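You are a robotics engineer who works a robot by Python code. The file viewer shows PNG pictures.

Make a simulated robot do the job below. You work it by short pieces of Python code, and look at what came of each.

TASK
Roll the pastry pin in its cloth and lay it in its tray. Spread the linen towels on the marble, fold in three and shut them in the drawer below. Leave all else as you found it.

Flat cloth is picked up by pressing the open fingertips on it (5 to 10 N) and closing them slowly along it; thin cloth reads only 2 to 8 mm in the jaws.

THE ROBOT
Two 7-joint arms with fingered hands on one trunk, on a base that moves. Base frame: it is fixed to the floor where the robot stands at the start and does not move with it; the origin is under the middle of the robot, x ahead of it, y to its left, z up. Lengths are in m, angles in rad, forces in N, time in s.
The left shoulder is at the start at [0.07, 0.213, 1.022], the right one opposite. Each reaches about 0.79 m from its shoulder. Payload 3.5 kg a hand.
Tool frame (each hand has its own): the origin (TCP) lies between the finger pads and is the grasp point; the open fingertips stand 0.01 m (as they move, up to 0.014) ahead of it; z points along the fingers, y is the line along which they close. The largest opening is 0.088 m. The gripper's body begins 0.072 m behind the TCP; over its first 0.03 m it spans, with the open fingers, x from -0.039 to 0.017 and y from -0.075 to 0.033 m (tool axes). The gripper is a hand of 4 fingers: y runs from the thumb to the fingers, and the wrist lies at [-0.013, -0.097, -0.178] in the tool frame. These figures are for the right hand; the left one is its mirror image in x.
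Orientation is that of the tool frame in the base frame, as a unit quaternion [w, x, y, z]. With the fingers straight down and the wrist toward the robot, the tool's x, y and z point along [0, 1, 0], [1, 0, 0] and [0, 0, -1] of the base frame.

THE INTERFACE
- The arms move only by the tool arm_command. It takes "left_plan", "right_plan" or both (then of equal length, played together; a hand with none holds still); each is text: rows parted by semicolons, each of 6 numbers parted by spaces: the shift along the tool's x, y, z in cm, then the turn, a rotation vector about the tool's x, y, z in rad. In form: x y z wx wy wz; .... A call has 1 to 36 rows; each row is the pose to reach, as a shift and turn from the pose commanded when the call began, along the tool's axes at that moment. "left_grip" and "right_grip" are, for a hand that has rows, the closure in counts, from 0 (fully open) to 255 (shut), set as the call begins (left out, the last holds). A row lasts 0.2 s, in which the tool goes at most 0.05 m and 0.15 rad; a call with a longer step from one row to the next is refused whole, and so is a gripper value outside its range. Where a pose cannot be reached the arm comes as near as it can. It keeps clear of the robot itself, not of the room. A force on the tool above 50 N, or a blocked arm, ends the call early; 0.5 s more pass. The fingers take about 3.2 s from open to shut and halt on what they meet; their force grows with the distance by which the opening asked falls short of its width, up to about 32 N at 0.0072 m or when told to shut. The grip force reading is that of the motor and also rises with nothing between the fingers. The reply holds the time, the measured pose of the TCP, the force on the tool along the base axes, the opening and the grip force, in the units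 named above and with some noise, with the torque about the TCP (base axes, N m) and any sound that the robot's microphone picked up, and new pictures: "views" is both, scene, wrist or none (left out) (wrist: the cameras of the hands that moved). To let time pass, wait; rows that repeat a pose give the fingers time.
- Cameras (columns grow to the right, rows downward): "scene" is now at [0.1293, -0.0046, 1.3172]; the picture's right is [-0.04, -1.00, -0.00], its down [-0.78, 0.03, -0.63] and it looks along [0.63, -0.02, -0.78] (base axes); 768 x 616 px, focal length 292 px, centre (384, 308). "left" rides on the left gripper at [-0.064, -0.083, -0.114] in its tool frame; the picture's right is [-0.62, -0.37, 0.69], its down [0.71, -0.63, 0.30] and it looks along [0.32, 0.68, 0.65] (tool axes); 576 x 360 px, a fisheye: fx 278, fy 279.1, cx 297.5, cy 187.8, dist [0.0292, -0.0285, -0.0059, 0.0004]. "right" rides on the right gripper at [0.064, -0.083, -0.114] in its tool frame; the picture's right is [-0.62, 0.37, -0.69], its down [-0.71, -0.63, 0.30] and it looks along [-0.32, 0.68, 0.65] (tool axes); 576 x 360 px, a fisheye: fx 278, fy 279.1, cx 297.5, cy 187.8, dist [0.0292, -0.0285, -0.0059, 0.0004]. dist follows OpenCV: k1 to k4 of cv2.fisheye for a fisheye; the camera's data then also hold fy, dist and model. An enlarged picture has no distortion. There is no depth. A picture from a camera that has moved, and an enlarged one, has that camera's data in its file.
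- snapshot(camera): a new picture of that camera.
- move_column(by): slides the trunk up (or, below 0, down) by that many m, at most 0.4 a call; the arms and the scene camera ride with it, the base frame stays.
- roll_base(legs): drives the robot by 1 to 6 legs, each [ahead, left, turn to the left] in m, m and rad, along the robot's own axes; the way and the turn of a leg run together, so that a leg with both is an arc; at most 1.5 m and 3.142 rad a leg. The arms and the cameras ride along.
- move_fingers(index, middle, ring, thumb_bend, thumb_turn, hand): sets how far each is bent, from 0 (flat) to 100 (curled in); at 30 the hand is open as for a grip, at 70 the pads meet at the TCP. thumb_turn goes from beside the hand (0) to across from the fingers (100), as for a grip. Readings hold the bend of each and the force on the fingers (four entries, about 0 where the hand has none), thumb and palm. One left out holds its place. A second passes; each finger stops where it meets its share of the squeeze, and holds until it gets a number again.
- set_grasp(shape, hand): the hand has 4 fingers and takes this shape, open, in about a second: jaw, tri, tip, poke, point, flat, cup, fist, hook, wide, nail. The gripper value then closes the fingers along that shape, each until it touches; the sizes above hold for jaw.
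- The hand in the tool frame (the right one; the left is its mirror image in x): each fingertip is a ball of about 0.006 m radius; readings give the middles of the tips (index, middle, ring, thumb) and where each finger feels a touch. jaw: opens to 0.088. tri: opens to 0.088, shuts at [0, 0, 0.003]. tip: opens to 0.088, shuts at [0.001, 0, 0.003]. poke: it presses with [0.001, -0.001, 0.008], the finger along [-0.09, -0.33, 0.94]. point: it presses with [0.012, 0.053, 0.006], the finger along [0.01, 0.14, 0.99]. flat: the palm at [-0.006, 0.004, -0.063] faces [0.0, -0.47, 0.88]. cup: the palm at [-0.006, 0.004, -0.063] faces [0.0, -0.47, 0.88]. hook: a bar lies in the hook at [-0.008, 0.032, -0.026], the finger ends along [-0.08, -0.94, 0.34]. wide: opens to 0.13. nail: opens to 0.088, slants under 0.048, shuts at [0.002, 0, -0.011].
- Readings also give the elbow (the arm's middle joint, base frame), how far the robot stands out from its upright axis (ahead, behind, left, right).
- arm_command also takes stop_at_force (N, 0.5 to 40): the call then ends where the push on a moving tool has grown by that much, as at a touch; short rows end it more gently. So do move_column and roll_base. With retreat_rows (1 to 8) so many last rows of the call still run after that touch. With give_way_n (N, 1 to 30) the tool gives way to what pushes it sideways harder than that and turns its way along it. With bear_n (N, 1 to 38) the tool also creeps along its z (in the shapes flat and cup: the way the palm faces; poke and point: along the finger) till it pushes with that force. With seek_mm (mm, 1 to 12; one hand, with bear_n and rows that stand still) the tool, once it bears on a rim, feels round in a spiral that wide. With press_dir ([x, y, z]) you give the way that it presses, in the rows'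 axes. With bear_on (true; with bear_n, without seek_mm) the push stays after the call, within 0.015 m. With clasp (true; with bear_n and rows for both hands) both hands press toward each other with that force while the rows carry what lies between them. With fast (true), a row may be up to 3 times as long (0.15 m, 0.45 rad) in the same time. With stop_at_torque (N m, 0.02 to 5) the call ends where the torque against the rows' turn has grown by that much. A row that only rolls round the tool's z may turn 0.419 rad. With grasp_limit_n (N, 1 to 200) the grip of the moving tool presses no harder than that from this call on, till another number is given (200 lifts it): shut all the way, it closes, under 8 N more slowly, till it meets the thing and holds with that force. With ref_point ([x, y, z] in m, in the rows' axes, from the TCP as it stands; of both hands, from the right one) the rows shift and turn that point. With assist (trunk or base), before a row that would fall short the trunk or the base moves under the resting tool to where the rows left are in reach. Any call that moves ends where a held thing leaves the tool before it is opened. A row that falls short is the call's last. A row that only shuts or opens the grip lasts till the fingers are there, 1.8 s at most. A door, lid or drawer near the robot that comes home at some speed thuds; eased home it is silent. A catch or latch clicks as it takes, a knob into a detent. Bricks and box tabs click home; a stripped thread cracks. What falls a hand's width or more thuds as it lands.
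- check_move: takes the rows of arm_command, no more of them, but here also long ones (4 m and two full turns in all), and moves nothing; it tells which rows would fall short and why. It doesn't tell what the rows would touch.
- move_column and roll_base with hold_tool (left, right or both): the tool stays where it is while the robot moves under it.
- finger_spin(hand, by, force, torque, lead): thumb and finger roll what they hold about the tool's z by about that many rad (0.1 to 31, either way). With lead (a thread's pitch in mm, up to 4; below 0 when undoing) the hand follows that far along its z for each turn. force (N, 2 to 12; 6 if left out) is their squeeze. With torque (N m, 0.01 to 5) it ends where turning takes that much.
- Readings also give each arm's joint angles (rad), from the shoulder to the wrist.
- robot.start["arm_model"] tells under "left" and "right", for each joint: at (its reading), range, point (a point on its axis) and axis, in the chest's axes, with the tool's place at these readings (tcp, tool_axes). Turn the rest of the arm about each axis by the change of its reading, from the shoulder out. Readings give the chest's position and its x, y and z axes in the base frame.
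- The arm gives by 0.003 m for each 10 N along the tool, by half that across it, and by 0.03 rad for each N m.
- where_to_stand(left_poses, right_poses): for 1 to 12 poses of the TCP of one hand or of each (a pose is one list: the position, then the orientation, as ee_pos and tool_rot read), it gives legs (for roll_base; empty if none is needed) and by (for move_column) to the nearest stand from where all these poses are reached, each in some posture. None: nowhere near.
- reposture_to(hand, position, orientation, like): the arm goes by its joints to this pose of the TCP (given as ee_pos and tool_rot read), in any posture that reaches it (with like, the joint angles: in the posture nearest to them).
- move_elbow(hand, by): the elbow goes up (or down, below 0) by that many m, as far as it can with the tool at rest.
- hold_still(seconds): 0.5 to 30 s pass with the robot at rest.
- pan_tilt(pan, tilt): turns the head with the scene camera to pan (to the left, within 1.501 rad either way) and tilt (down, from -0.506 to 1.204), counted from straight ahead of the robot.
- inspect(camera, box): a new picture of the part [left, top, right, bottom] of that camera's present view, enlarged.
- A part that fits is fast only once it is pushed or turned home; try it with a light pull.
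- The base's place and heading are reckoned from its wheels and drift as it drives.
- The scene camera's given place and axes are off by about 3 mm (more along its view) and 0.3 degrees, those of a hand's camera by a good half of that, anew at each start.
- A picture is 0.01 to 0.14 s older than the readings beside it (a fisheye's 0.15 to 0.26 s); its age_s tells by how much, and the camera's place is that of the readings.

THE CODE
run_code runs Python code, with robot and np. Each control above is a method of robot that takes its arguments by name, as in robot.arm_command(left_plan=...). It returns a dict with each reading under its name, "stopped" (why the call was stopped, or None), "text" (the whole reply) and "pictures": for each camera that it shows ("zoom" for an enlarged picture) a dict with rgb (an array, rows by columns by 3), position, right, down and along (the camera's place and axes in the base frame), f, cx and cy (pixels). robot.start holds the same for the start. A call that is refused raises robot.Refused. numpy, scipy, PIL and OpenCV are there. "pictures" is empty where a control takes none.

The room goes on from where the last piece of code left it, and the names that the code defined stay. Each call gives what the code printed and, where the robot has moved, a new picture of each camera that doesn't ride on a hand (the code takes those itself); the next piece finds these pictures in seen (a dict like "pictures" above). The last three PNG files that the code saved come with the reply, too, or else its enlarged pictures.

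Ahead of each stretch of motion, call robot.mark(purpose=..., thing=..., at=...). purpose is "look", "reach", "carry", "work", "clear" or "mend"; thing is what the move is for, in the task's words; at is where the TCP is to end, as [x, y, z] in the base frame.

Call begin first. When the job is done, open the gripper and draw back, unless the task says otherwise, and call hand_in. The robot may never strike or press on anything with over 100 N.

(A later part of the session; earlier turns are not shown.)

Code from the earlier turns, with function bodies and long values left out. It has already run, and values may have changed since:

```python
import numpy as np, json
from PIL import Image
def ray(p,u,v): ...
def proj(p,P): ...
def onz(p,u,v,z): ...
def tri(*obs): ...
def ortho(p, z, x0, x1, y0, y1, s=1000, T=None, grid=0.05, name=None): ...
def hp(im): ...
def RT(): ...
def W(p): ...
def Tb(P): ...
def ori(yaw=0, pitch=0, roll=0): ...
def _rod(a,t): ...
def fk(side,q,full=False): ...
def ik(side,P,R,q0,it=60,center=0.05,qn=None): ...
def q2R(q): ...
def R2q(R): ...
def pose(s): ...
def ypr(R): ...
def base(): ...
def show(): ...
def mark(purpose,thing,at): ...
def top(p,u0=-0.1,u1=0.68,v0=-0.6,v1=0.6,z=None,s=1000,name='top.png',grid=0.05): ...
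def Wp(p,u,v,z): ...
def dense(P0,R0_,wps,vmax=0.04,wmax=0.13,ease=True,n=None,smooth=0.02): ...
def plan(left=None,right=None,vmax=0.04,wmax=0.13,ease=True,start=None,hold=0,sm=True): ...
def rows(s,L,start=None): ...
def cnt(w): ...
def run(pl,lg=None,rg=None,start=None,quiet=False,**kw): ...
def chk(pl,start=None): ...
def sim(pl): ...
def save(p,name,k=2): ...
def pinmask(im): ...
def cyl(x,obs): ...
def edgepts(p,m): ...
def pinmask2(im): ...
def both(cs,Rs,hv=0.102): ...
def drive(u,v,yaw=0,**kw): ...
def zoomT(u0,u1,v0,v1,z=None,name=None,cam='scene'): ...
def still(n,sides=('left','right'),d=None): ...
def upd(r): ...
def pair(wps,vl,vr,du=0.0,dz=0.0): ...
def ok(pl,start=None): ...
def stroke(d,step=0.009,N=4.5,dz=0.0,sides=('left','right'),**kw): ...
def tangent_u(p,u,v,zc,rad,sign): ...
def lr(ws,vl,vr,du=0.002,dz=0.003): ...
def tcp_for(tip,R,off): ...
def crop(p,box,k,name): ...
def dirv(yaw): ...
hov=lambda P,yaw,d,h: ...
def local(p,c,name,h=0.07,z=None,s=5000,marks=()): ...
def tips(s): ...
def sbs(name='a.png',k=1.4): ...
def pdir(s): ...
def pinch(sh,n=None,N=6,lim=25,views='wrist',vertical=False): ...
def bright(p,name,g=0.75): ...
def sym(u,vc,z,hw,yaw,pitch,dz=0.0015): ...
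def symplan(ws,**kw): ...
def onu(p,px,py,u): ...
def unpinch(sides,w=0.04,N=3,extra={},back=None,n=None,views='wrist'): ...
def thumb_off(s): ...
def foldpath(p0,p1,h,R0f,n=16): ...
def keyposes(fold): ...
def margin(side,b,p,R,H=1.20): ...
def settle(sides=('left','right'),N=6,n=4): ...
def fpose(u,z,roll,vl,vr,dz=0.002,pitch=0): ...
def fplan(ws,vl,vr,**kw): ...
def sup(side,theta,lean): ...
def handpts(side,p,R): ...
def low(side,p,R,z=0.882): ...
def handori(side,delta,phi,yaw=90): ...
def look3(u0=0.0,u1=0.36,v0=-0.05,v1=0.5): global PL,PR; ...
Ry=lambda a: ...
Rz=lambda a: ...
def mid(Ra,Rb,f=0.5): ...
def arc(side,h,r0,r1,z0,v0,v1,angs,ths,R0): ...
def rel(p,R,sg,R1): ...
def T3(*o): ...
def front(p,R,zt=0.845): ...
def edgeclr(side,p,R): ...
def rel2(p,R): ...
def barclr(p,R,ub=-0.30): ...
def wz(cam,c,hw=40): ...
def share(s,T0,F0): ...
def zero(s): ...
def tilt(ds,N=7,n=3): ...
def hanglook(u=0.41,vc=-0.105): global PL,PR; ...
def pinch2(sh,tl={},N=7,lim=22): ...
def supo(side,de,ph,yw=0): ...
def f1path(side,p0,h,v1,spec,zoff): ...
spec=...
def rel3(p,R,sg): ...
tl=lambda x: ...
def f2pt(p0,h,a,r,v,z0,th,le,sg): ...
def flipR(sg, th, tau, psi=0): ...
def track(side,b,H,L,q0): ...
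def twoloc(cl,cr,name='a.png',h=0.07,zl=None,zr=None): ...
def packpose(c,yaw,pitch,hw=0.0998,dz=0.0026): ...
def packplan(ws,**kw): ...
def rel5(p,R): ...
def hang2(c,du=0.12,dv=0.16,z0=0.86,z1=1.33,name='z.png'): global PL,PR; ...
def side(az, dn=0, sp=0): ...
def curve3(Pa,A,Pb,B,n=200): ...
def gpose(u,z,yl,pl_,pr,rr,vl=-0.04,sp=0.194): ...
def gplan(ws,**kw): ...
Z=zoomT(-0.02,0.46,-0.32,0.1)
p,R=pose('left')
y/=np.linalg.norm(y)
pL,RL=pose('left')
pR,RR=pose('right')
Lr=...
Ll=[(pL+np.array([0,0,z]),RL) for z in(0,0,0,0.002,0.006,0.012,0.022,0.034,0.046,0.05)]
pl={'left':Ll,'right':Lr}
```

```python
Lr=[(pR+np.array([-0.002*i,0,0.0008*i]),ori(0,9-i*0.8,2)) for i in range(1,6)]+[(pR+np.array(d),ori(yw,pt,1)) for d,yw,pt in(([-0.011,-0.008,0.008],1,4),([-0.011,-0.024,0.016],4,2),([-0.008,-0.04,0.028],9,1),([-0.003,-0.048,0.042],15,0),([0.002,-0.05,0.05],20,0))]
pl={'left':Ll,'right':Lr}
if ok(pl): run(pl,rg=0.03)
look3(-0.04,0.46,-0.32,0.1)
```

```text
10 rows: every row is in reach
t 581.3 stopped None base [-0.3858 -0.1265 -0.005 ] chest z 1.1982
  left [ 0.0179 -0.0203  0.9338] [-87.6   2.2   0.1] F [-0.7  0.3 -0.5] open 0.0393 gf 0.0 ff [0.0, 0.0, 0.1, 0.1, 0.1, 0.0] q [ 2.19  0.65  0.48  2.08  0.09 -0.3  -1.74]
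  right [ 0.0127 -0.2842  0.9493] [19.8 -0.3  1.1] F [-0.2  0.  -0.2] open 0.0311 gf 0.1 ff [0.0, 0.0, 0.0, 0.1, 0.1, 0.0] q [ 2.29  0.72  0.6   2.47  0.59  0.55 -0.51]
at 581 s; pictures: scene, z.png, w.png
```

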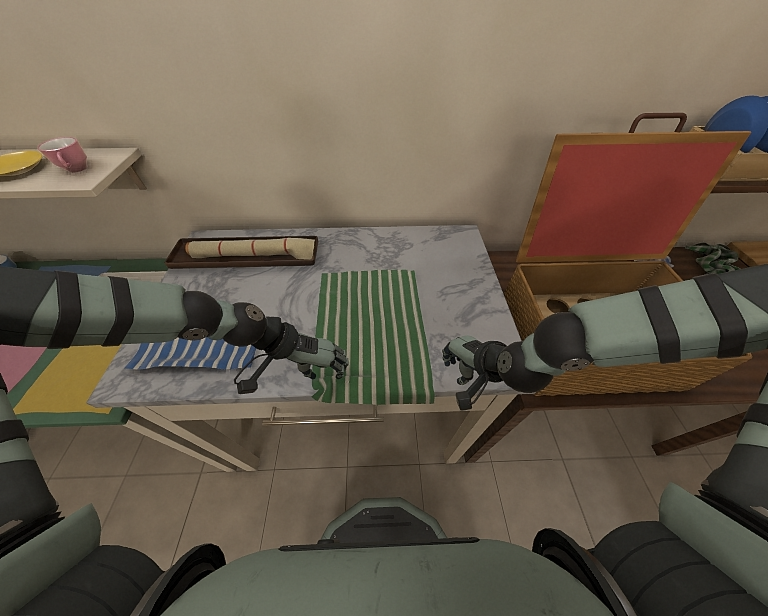

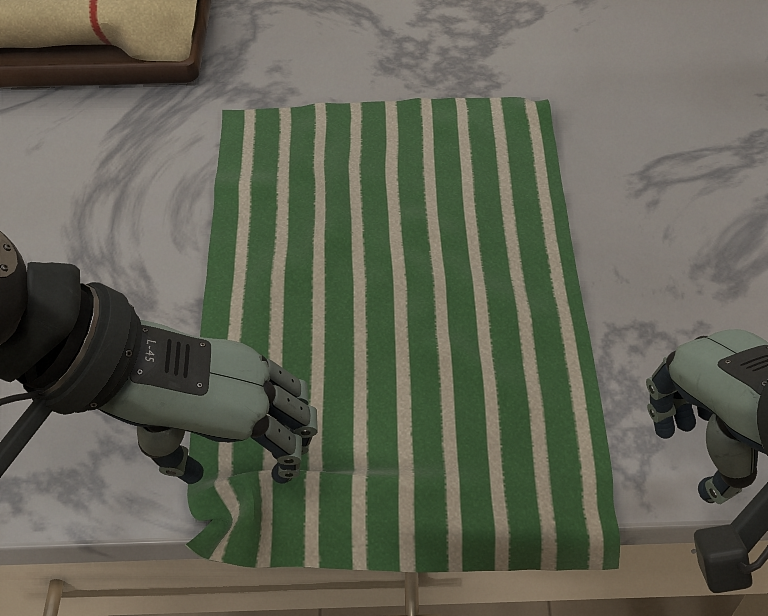

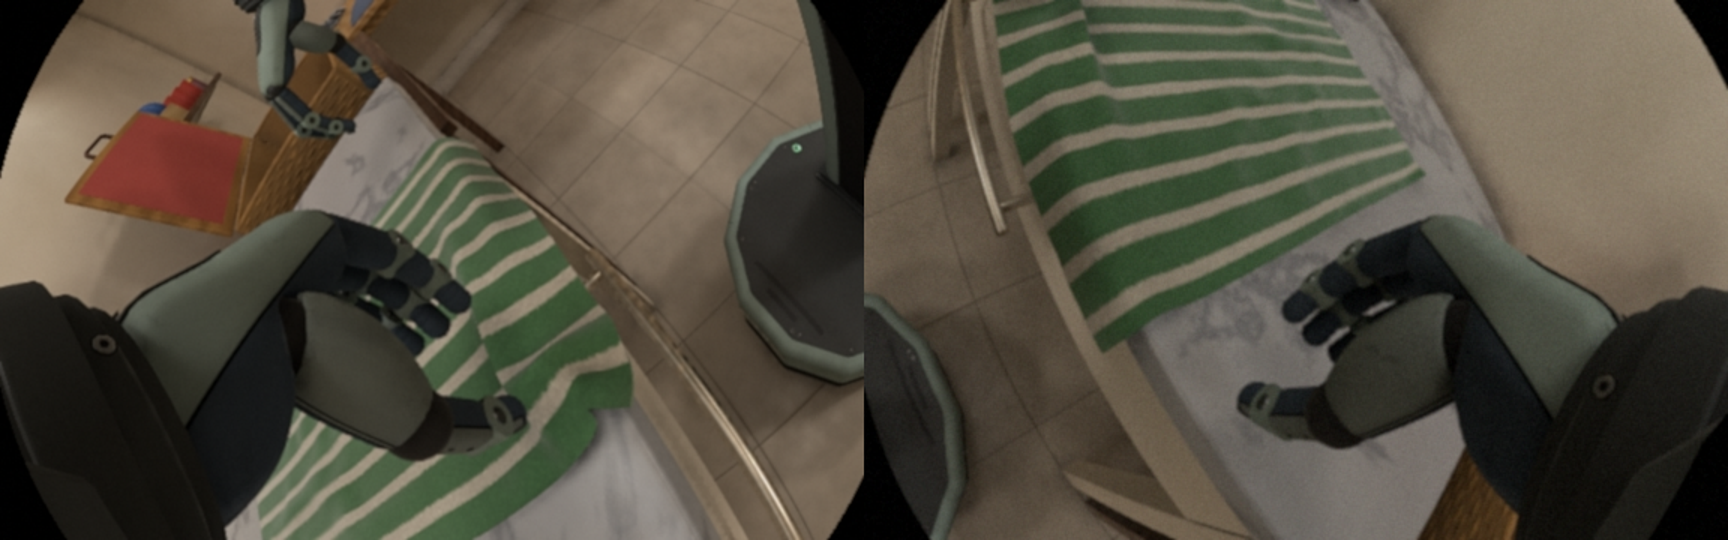

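```python
print([round(float(margin('left',(-0.30,-0.12,0),[0.375,-0.005,0.888],ori(-y,0))[0]),2) for y in(15,30,45)],[round(float(margin('right',(-0.30,-0.12,0),[0.375,-0.215,0.894],ori(y,0))[0]),2) for y in(15,30,45)])
pl=plan(left=[([0.12,-0.012,0.95],ori(-62,1)),([0.25,-0.006,0.925],ori(-32,0))],right=[([0.12,-0.24,0.955],ori(26,0)),([0.25,-0.214,0.93],ori(32,0))],vmax=0.04)
if ok(pl):
    sim(pl);mark('reach','green linen towel',[0.335,-0.214,0.894]);run(pl,lg=0.032,rg=0.032,quiet=True)
    drive(-0.302,-0.118,0.0);show()
    look3(-0.04,0.46,-0.32,0.1)
    twoloc(pose('left')[0],pose('right')[0],zl=0.878,zr=0.882)
```

```text
[0.44, 0.5, 0.54] [0.41, 0.47, 0.51]
9 rows: every row is in reach
left maxerr 0.0 minmargin 0.47 q end [ 1.89  0.38  0.73  1.33  0.34 -0.12 -0.98] elbow [-0.0372  0.1753  1.2652]
right maxerr 0.0 minmargin 0.12 q end [ 1.85  0.32  0.84  1.3   0.43 -0.09 -0.98] elbow [-0.032  -0.4134  1.2587]
t 585.5 stopped None base [-0.2973 -0.1231  0.004 ] chest z 1.1981
  left [0.3346 0.0049 0.9252] [-32.    0.1  -0. ] F [-0.5  0.4 -1. ] open 0.0325 gf 0.0 ff [0.0, 0.0, 0.0, 0.1, 0.0, 0.1] q [ 1.92  0.37  0.68  1.36  0.29 -0.12 -0.94]
  right [ 0.3357 -0.2022  0.9303] [32.4 -0.2 -0.1] F [ 0.1 -0.2  0.2] open 0.0325 gf 0.0 ff [0.1, 0.1, 0.0, 0.0, 0.0, 0.0] q [ 1.92  0.27  0.7   1.33  0.33 -0.11 -0.87]
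at 585 s; pictures: scene, z.png, w.png, a.png
```

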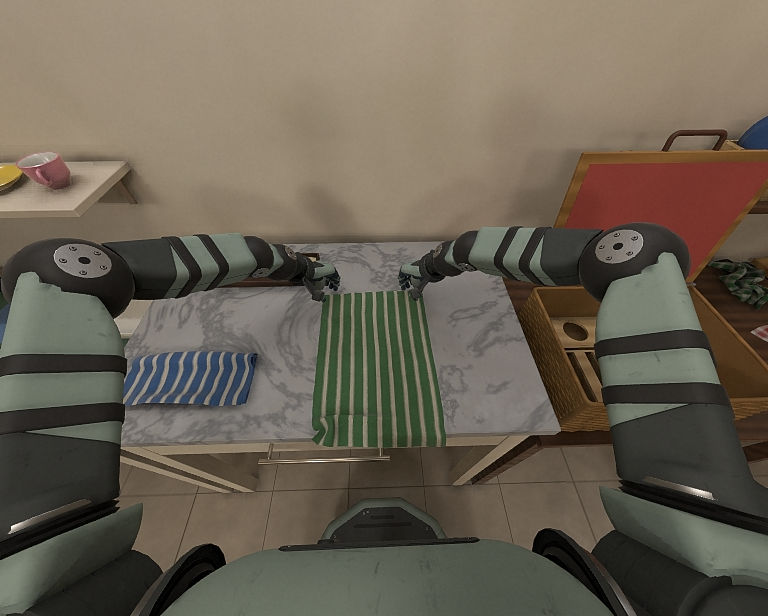

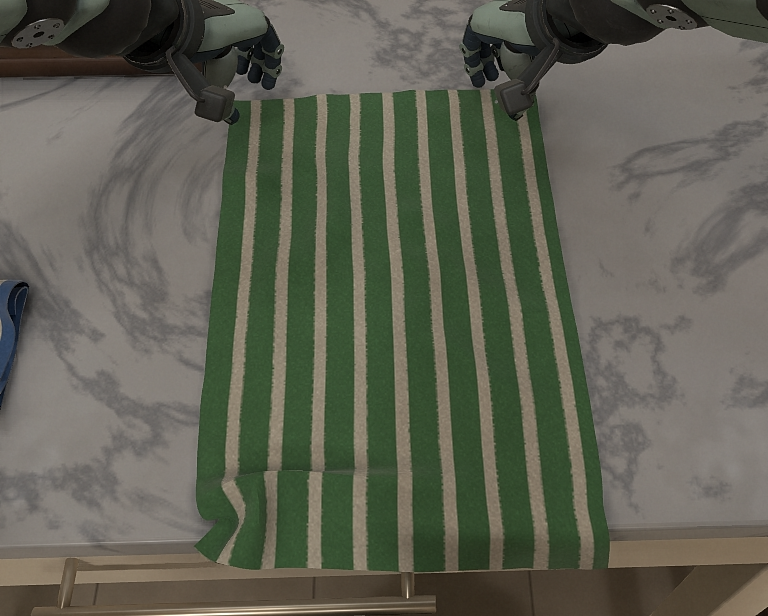

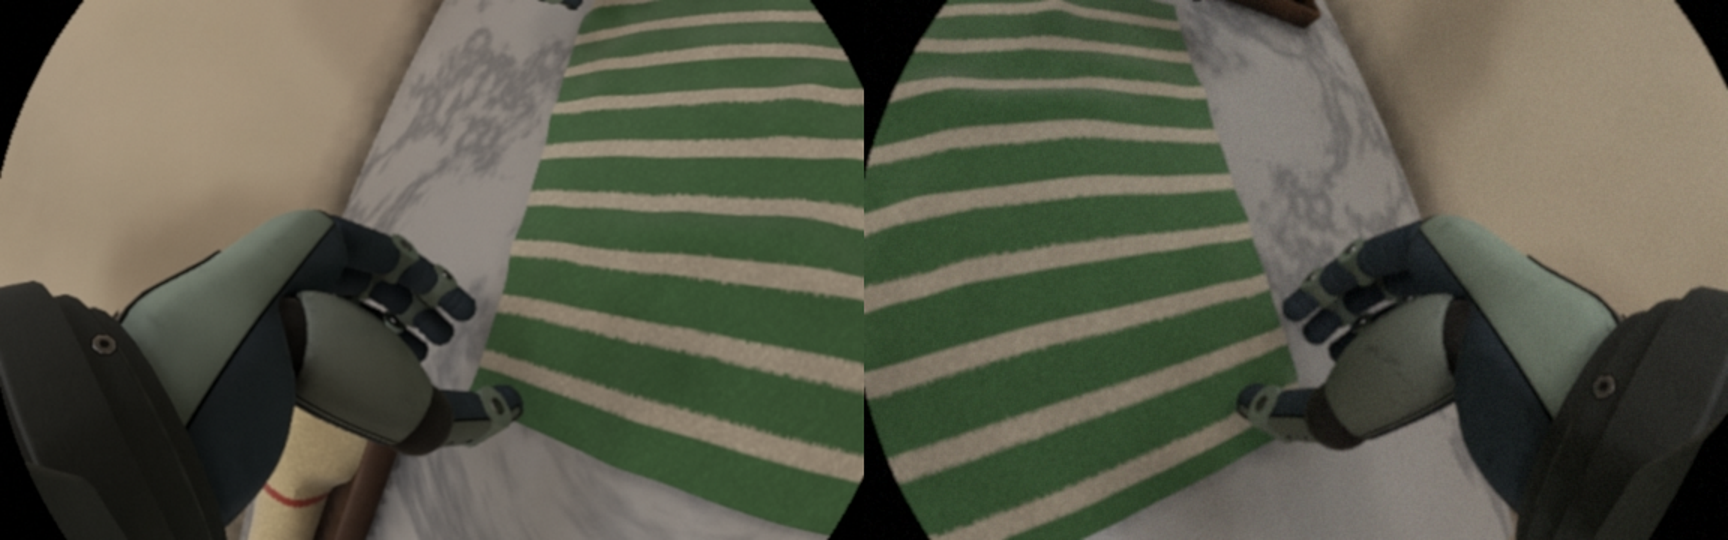

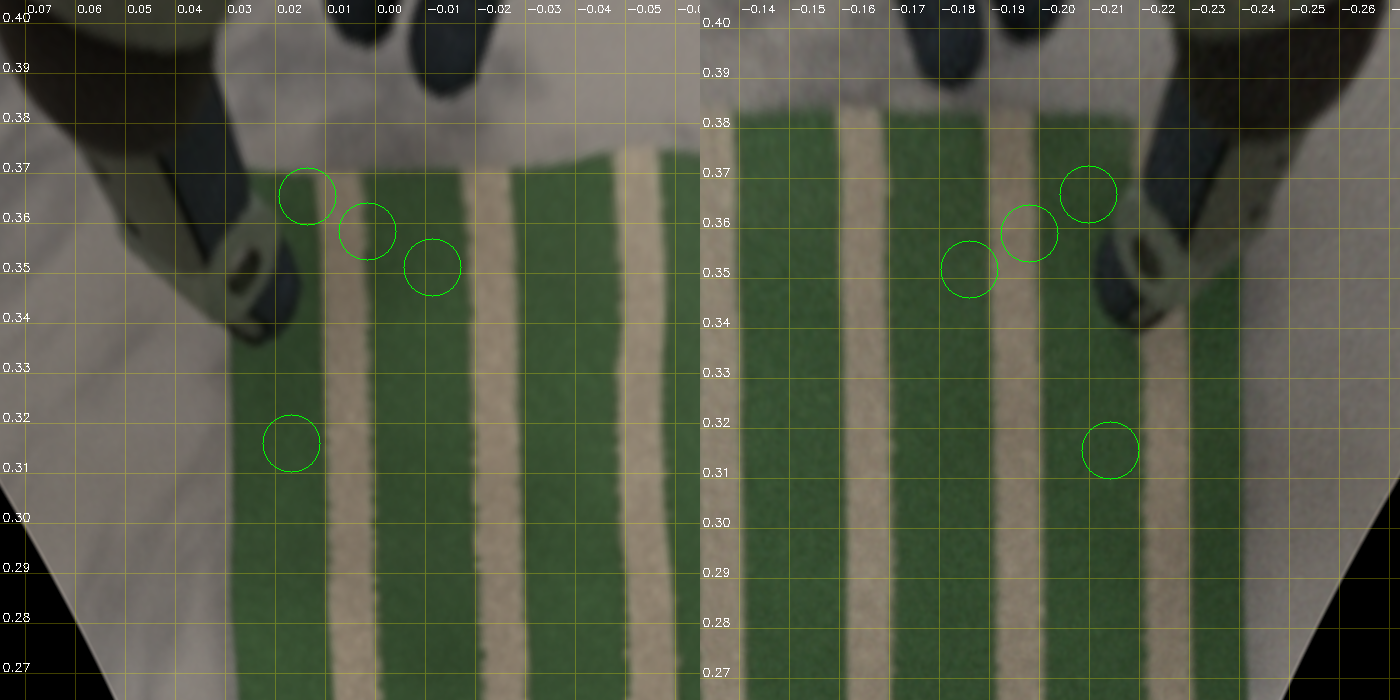

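```python
RLs,RRs=ori(-32,0),ori(32,0)
pl=plan(left=[([0.328,-0.002,0.90],RLs),([0.328,-0.002,0.889],RLs)],right=[([0.338,-0.209,0.906],RRs),([0.338,-0.209,0.895],RRs)],vmax=0.014)
mark('work','green linen towel',[0.371,-0.21,0.894]);run(pl,quiet=True)
pL,RL=pose('left');pR,RR=pose('right');fs=[0,0.1,0.3,0.5,0.7,0.87,0.97,1]
run({'left':[(pL+f*np.array([0.043,0.001,0]),RL) for f in fs],'right':[(pR+f*np.array([0.034,-0.001,0]),RR) for f in fs]},bear_n=3)
pL,RL=pose('left');pR,RR=pose('right')
pl=plan(left=[(pL+[0,0,0.02],RL),(pL+[-0.02,0,0.05],RL)],right=[(pR+[0,0,0.02],RR),(pR+[-0.02,0,0.05],RR)],vmax=0.02)
mark('clear','green linen towel',pl['right'][-1][0]);run(pl)
Z=zoomT(-0.04,0.46,-0.32,0.1,name='z.png');top(Z,-0.04,0.46,-0.32,0.08,z=0.88,s=1800,name='c.png',grid=0.02);
```

```text
t 589.0 stopped None base [-0.2973 -0.1231  0.004 ] chest z 1.1981
  left [ 0.3706 -0.0018  0.8858] [-32.1   0.1  -0. ] F [-1.6  0.4  3.2] open 0.0335 gf 0.0 ff [0.1, 0.0, 0.0, 0.0, 0.0, 0.0] q [ 1.74  0.25  0.66  1.05  0.22 -0.23 -0.96]
  right [ 0.3718 -0.2102  0.8951] [32.   0.2 -0. ] F [-1.2 -0.3  3.2] open 0.0316 gf 0.1 ff [0.1, 0.0, 0.1, 0.1, 0.0, 0.0] q [ 1.76  0.19  0.67  1.04  0.26 -0.22 -0.91]
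  off left [-0.0001 -0.0006 -0.003 ]
t 590.4 stopped None base [-0.2973 -0.1231  0.004 ] chest z 1.198
  left [ 0.3507 -0.0007  0.9344] [-32.    0.1  -0. ] F [-0.7  0.4 -0.6] open 0.0332 gf 0.1 ff [0.1, 0.0, 0.0, 0.0, 0.1, 0.0] q [ 1.92  0.31  0.66  1.27  0.28 -0.19 -0.92]
  right [ 0.3524 -0.2097  0.9437] [32.  -0.1 -0.1] F [ 0.3 -0.4  0.2] open 0.0315 gf 0.1 ff [0.0, 0.0, 0.0, 0.0, 0.0, 0.1] q [ 1.93  0.25  0.68  1.25  0.31 -0.18 -0.87]
at 590 s; pictures: scene, z.png, c.png
```

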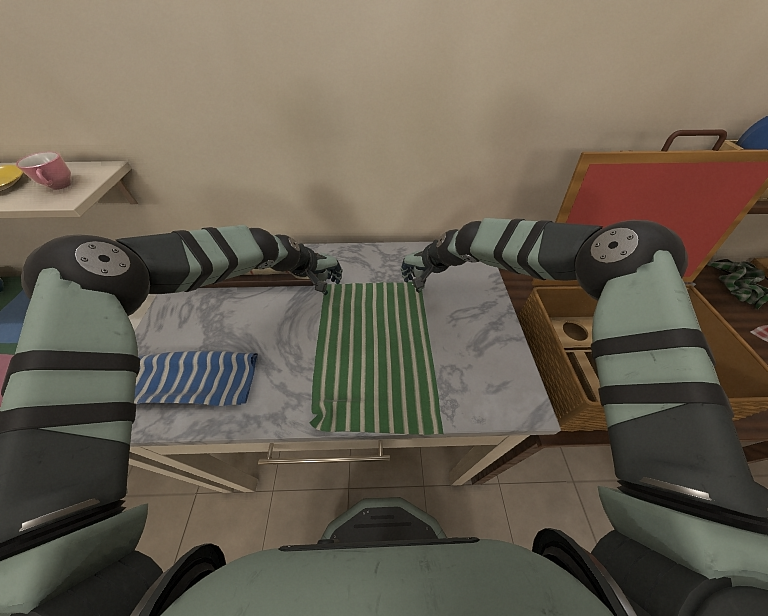

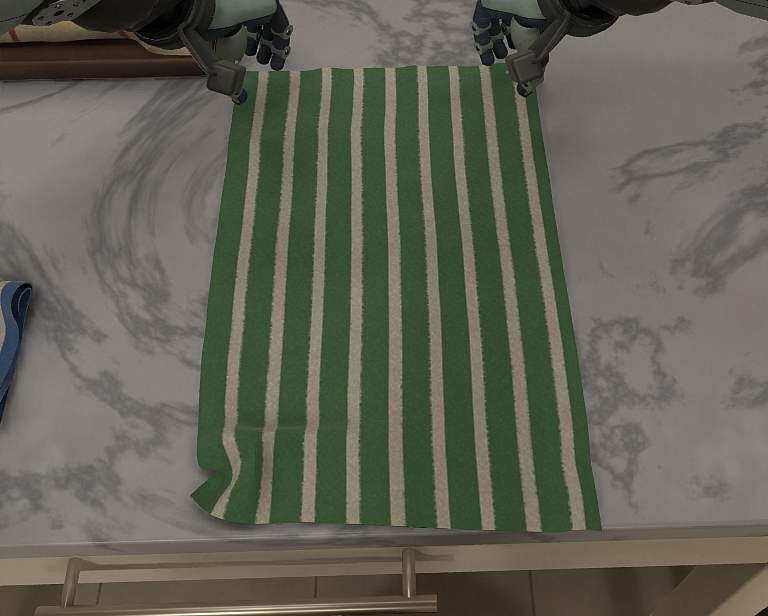

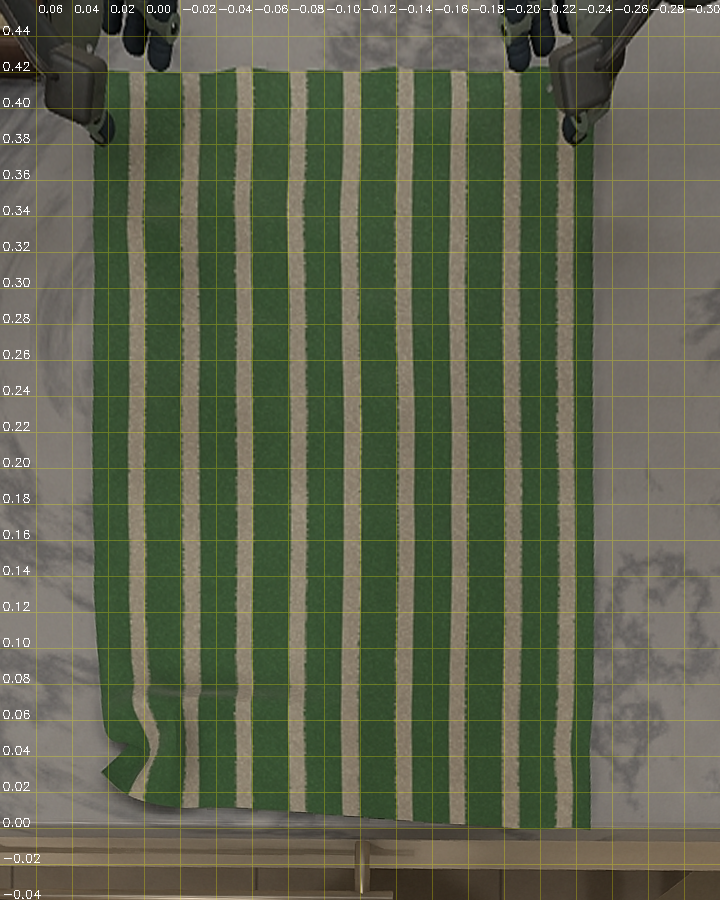

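```python
mark('reach','green linen towel',[0.018,-0.21,0.894])
drive(-0.335,-0.115,0.0)
RLp=ori(-86,0);RRp=ori(88,-0.4)
pl=plan(left=[([0.15,0.0,0.945],ori(-62,0)),([0.034,-0.006,0.922],RLp)],right=[([0.15,-0.21,0.95],ori(62,0)),([0.02,-0.208,0.926],RRp)],vmax=0.035)
if ok(pl):
    sim(pl);run(pl,lg=0.031,rg=0.031)
    look3(-0.04,0.2,-0.3,0.08)
    twoloc((0.04,0.0),(0.03,-0.215),zl=0.878,zr=0.882,h=0.05);print(tips('left'),tips('right'))
    a=wz('left',[0.04,0.01,0.88],55);Image.fromarray(a['rgb']).save('b.png')
```

```text
10 rows: every row is in reach
left maxerr 0.0 minmargin 0.32 q end [ 2.16  0.68  0.53  2.19  0.18 -0.16 -1.72] elbow [-0.0524  0.2774  1.3088]
right maxerr 0.0 minmargin 0.28 q end [ 2.16  0.67  0.56  2.23  0.19 -0.14 -1.72] elbow [-0.0528 -0.4954  1.3127]
t 594.5 stopped None base [-0.3353 -0.1114 -0.002 ] chest z 1.198
  left [ 0.0349 -0.0066  0.9216] [-86.    0.2   0.1] F [-0.4  0.5 -0.3] open 0.0315 gf 0.1 ff [0.0, 0.1, 0.0, 0.1, 0.0, 0.1] q [ 2.22  0.62  0.43  2.21  0.06 -0.15 -1.7 ]
  right [ 0.0212 -0.2082  0.9257] [87.8 -0.1 -0. ] F [ 0.4 -0.5  0.1] open 0.0309 gf 0.1 ff [0.0, 0.0, 0.0, 0.0, 0.0, 0.0] q [ 2.22  0.6   0.46  2.24  0.08 -0.13 -1.7 ]
[[ 0.0312 -0.028   0.9182]
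 [ 0.0451 -0.027   0.919 ]
 [ 0.0599 -0.0265  0.9213]
 [ 0.0332  0.0154  0.9195]] [[ 0.0175 -0.1862  0.9218]
 [ 0.0315 -0.1862  0.9206]
 [ 0.0452 -0.187   0.9256]
 [ 0.0204 -0.2308  0.924 ]]
at 595 s; pictures: scene, w.png, a.png, b.png
```

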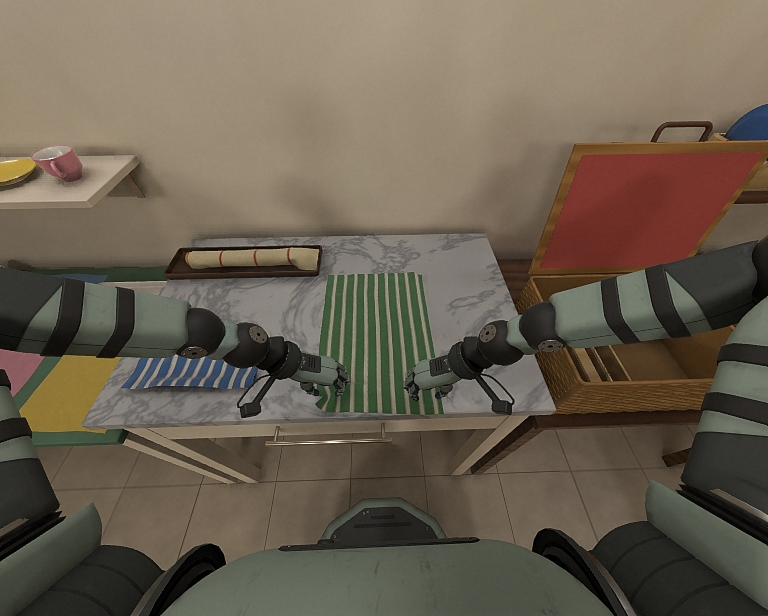

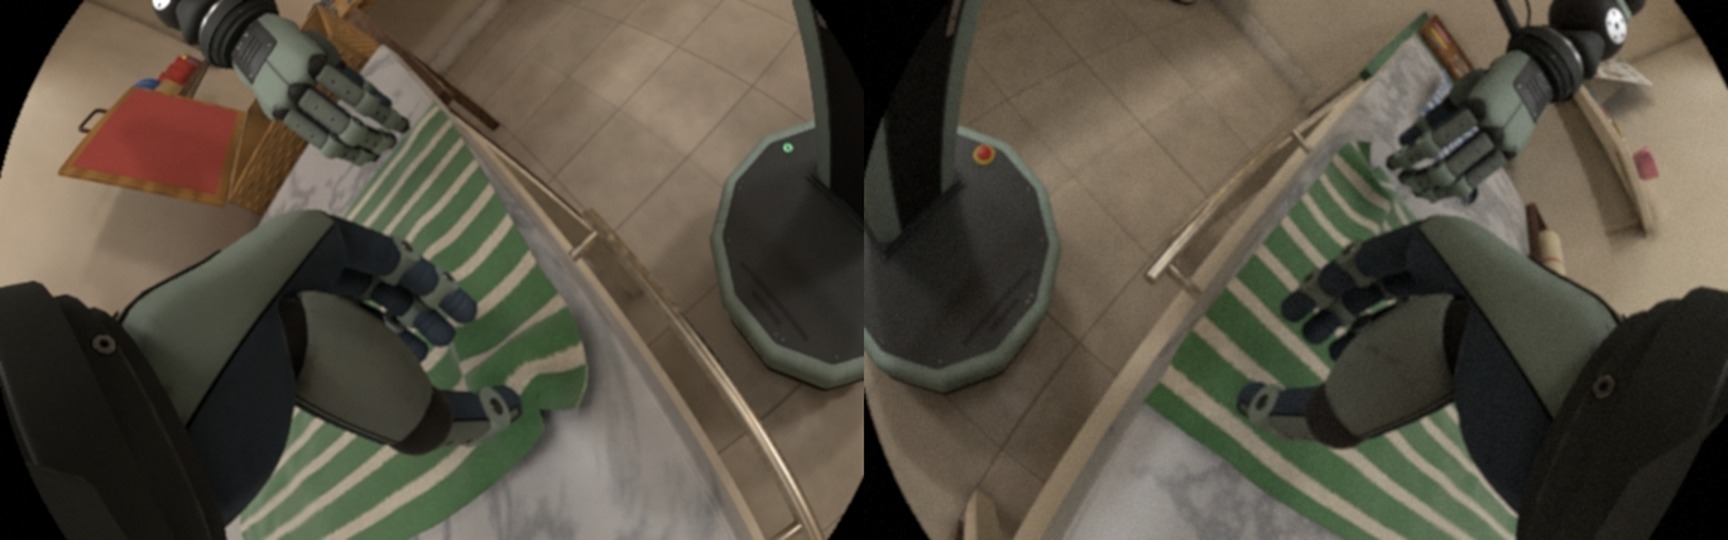

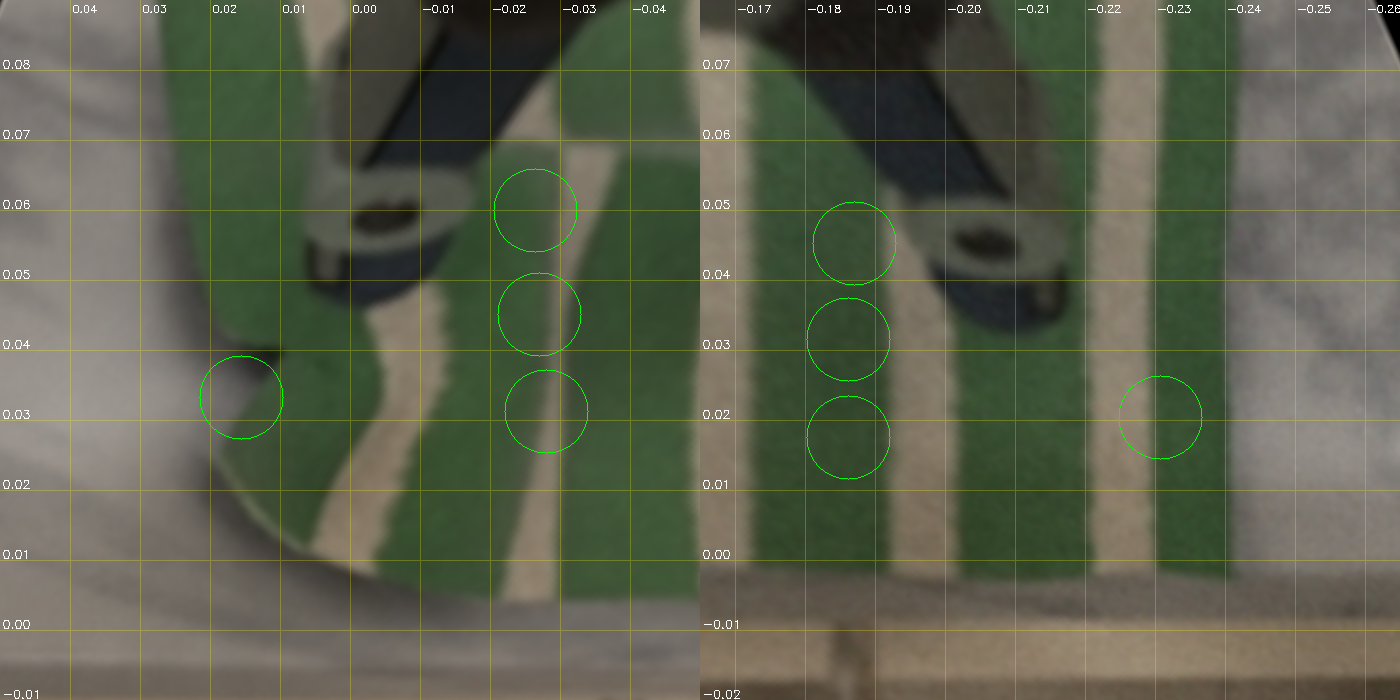

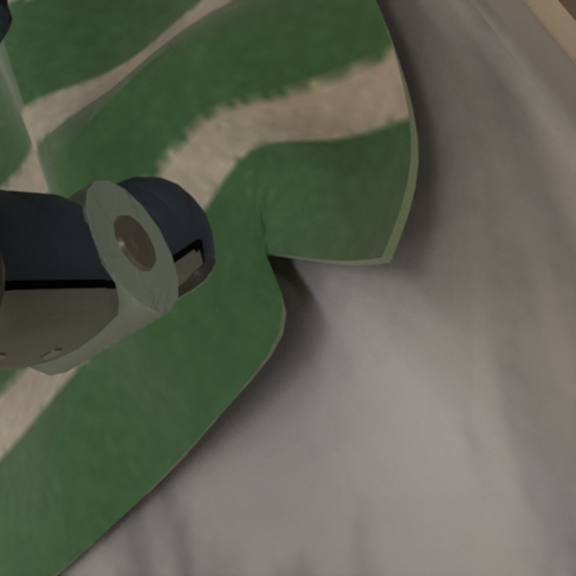

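```python
ZL,ZR=zero('left'),zero('right')
RLp=ori(-86,-0.3);RRp=ori(88,-0.4)
pl=plan(left=[([0.026,-0.014,0.906],RLp),([0.023,-0.012,0.890],RLp)],right=[([0.0175,-0.2075,0.91],RRp),([0.0175,-0.2075,0.897],RRp)],vmax=0.012)
run(pl,quiet=True);settle(N=7,n=4);a,b=share('left',*ZL),share('right',*ZR);print(a,b,tl(a),tl(b))
PL=robot.snapshot(camera='left')['pictures']['left'];PR=robot.snapshot(camera='right')['pictures']['right']
x=wz('left',[0.03,-0.005,0.88],65);y=wz('right',[0.02,-0.21,0.885],65);Image.fromarray(np.hstack([x['rgb'],y['rgb']])).save('b.png')
```

```text
t 597.3 stopped None base [-0.3353 -0.1114 -0.002 ] chest z 1.1973
  left [ 0.0225 -0.0129  0.8874] [-86.   -0.2  -0.3] F [-0.4  1.8  8.7] open 0.0313 gf 0.0 ff [0.0, 0.0, 0.0, 0.0, 0.1, 0.0] q [ 2.09  0.58  0.43  2.19  0.03 -0.07 -1.74]
  right [ 0.0161 -0.2065  0.8936] [88.4 -0.1 -0. ] F [-1.1 -0.3  7.3] open 0.0315 gf 0.1 ff [0.1, 0.0, 0.0, 0.0, 0.0, 0.0] q [ 2.11  0.57  0.44  2.21  0.04 -0.08 -1.76]
{'F': 9.0, 'fingers': 5.6, 'thumb': 3.4, 'ty': -0.033, 'fy': -1.3} {'F': 7.2, 'fingers': 5.2, 'thumb': 2.0, 'ty': -0.031, 'fy': 0.2} -0.028888888888888933 -0.1588888888888889
at 597 s; pictures: scene, b.png
```

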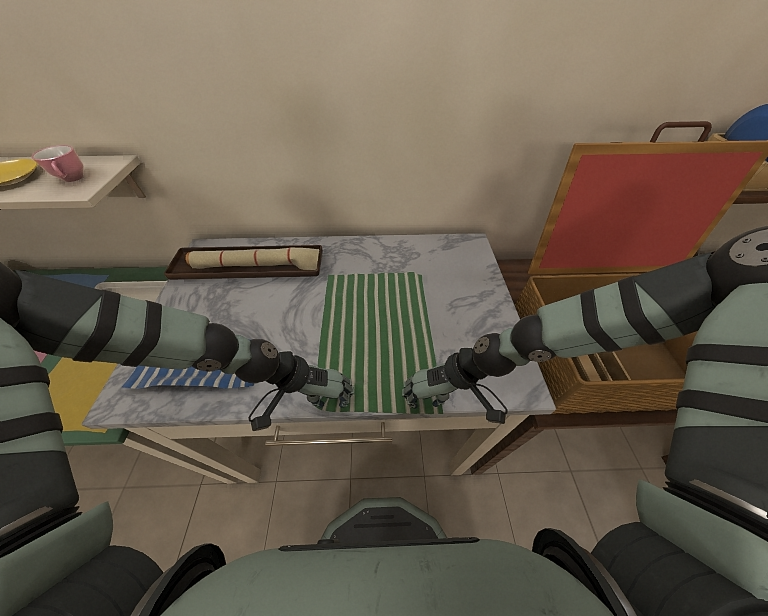

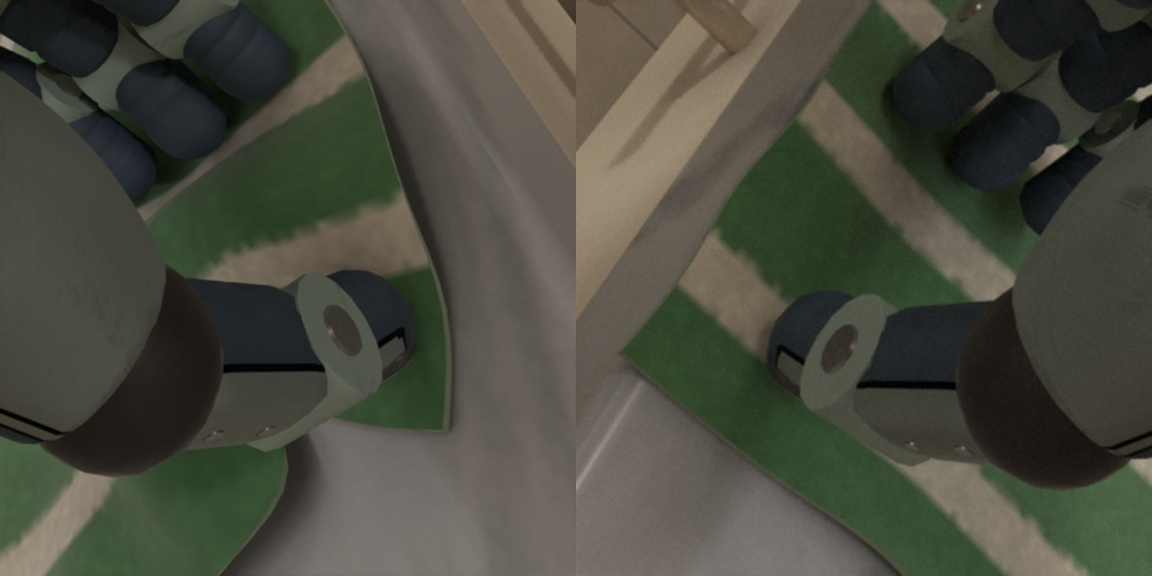

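```python
pinch2({'left':0.0155,'right':0.0155},{'left':tl(a),'right':tl(b)})
pL,RL=pose('left');pR,RR=pose('right')
WL=f1path('left',pL,0.135,pL[1]+0.004,spec,0.0);WR=f1path('right',pR,0.133,pR[1]-0.001,spec,0.004)
pl=plan(left=WL,right=WR,vmax=0.016,wmax=0.11);sim(pl);ok(pl)
print(min(low('left',p,R)[1] for p,R in pl['left'][2:]),WL[-1][0],WR[-1][0],handpts('right',np.array(WR[-1][0]),WR[-1][1]))
mark('work','green linen towel',WR[-1][0])
r=run(plan(left=WL[:1],right=WR[:1],vmax=0.01))
look3(-0.02,0.46,-0.3,0.1)
```

```text
t 599.4 stopped None base [-0.3353 -0.1114 -0.002 ] chest z 1.1972
  left [ 0.0241 -0.029   0.8872] [-86.   -0.5  -0. ] F [ 0.3 -1.4  6.3] open 0.0 gf 21.9 ff [0.0, 0.0, 0.1, 0.0, 0.1, 0.1] q [ 2.07  0.54  0.47  2.18  0.03 -0.04 -1.7 ]
  right [ 0.0178 -0.1913  0.8941] [88.4 -0.3 -0.1] F [0.4 2.1 4.4] open 0.0 gf 22.3 ff [0.0, 0.0, 0.0, 0.0, 0.0, 0.0] q [ 2.09  0.52  0.48  2.2   0.04 -0.05 -1.71]
left maxerr 0.0 minmargin 0.34 q end [ 1.66  0.62  0.98  1.35  0.33 -0.48  0.36] elbow [-0.0097  0.2531  1.2037]
right maxerr 0.0 minmargin 0.31 q end [ 1.66  0.6   0.99  1.34  0.34 -0.48  0.37] elbow [-0.009  -0.4717  1.206 ]
25 rows: every row is in reach
0.009 [np.float64(0.23541983830389893), np.float64(-0.024990697270282095), np.float64(0.9205498320724442)] [np.float64(0.23746761969068209), np.float64(-0.19230882533895519), np.float64(0.9260231040120501)] {'cam': (array([ 0.2575, -0.2596,  1.0641]), 0.018), 'wrist': (array([ 0.2165, -0.3415,  1.0617]), 0.052), 'knI': (array([ 0.2779, -0.2581,  0.9344]), 0.012), 'knR': (array([ 0.2516, -0.2724,  0.9146]), 0.012), 'pipR': (array([ 0.2433, -0.2373,  0.9055]), 0.009), 'pipI': (array([ 0.266 , -0.2249,  0.9227]), 0.009), 'ring': (array([ 0.2245, -0.2023,  0.9088]), 0.006), 'thenar': (array([ 0.2246, -0.2371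,  0.9755]), 0.018), 'heel': (array([ 0.2227, -0.2982,  1.0041]), 0.033)}
t 601.2 stopped None base [-0.3353 -0.1114 -0.002 ] chest z 1.1973
  left [ 0.0272 -0.0275  0.9074] [-82.1   2.2  -4.3] F [-0.6 -2.  -0.9] open 0.0 gf 22.0 ff [0.1, 0.0, 0.0, 0.0, 0.0, 0.0] q [ 2.12  0.6   0.47  2.18  0.03 -0.12 -1.62]
  right [ 0.0216 -0.1916  0.9128] [82.1  2.3  4.2] F [ 0.   2.5 -0.2] open 0.0 gf 21.8 ff [0.1, 0.0, 0.1, 0.0, 0.0, 0.0] q [ 2.13  0.59  0.48  2.21  0.03 -0.1  -1.59]
  off left [-0.0003  0.0008 -0.0034]
  off right [ 0.0004 -0.0002 -0.0031]
at 601 s; pictures: scene, z.png, w.png
```

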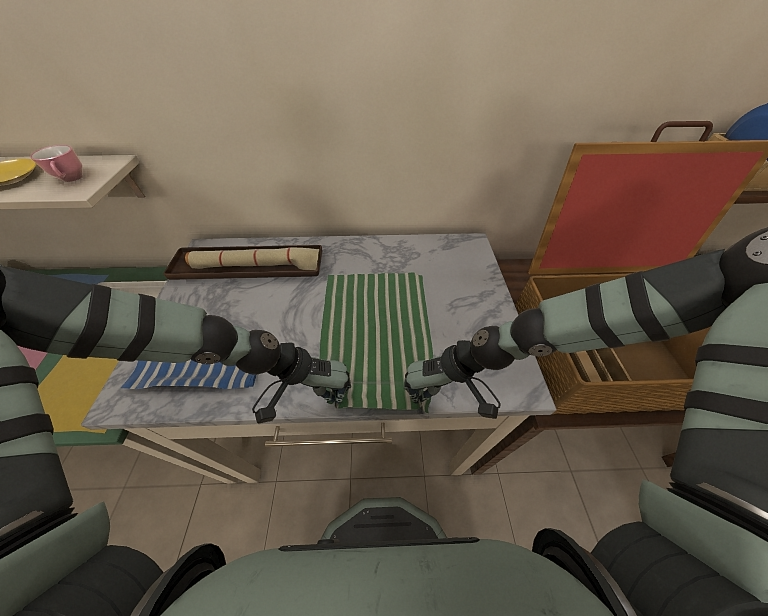

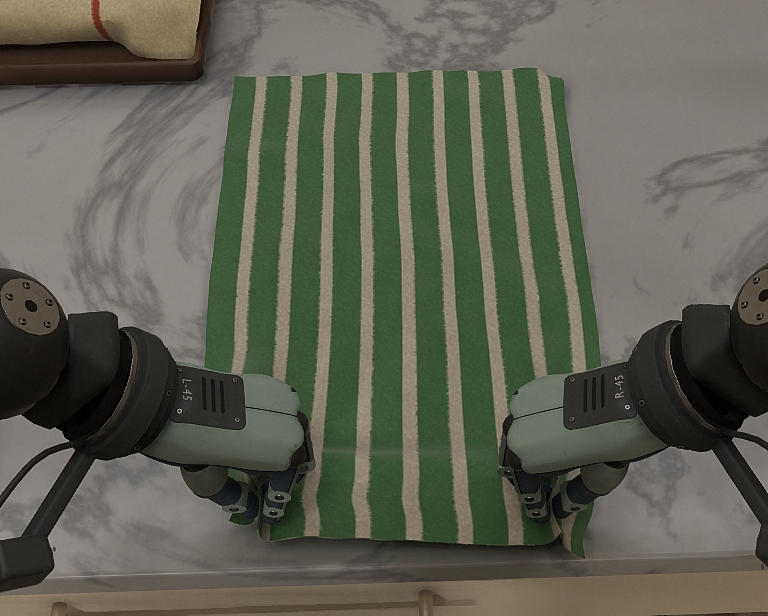

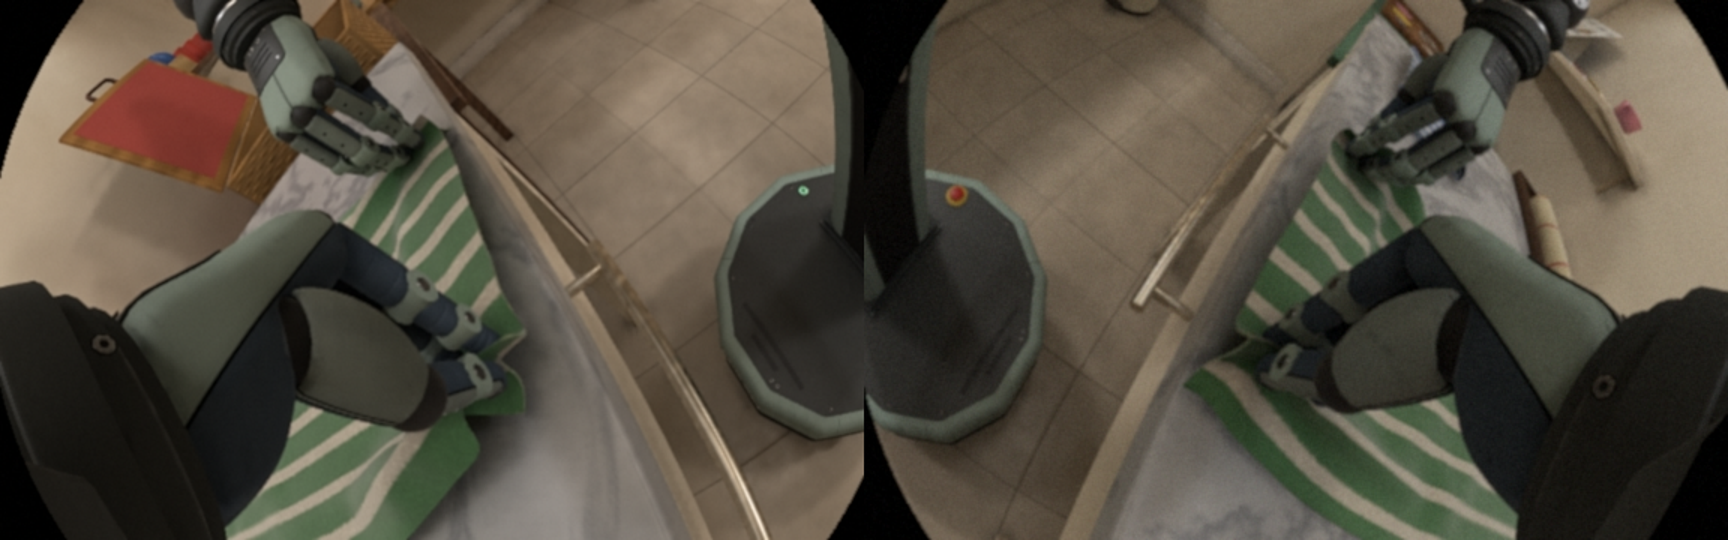

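```python
WL=f1path('left',pL,0.135,pL[1]+0.003,spec,0.0);WR=f1path('right',pR,0.133,pR[1]-0.001,spec,0.004)
pl=plan(left=WL[1:],right=WR[1:],vmax=0.017,wmax=0.115)
if ok(pl): r=run(pl)
look3(0.05,0.46,-0.3,0.1)
```

```text
23 rows: every row is in reach
t 606.3 stopped None base [-0.3353 -0.1114 -0.002 ] chest z 1.1973
  left [ 0.236  -0.0249  0.9204] [ 61.  -64.8 -33.5] F [-1.2  0.2 -0.5] open 0.0 gf 22.3 ff [0.1, 0.0, 0.0, 0.0, 0.0, 0.1] q [ 1.74  0.59  0.82  1.38  0.18 -0.48  0.46]
  right [ 0.237  -0.1932  0.9257] [-61.2 -64.7  33.5] F [ 0.  -0.1  0.2] open 0.0 gf 21.8 ff [0.1, 0.0, 0.0, 0.0, 0.1, 0.0] q [ 1.75  0.57  0.82  1.39  0.18 -0.48  0.48]
at 606 s; pictures: scene, z.png, w.png
```

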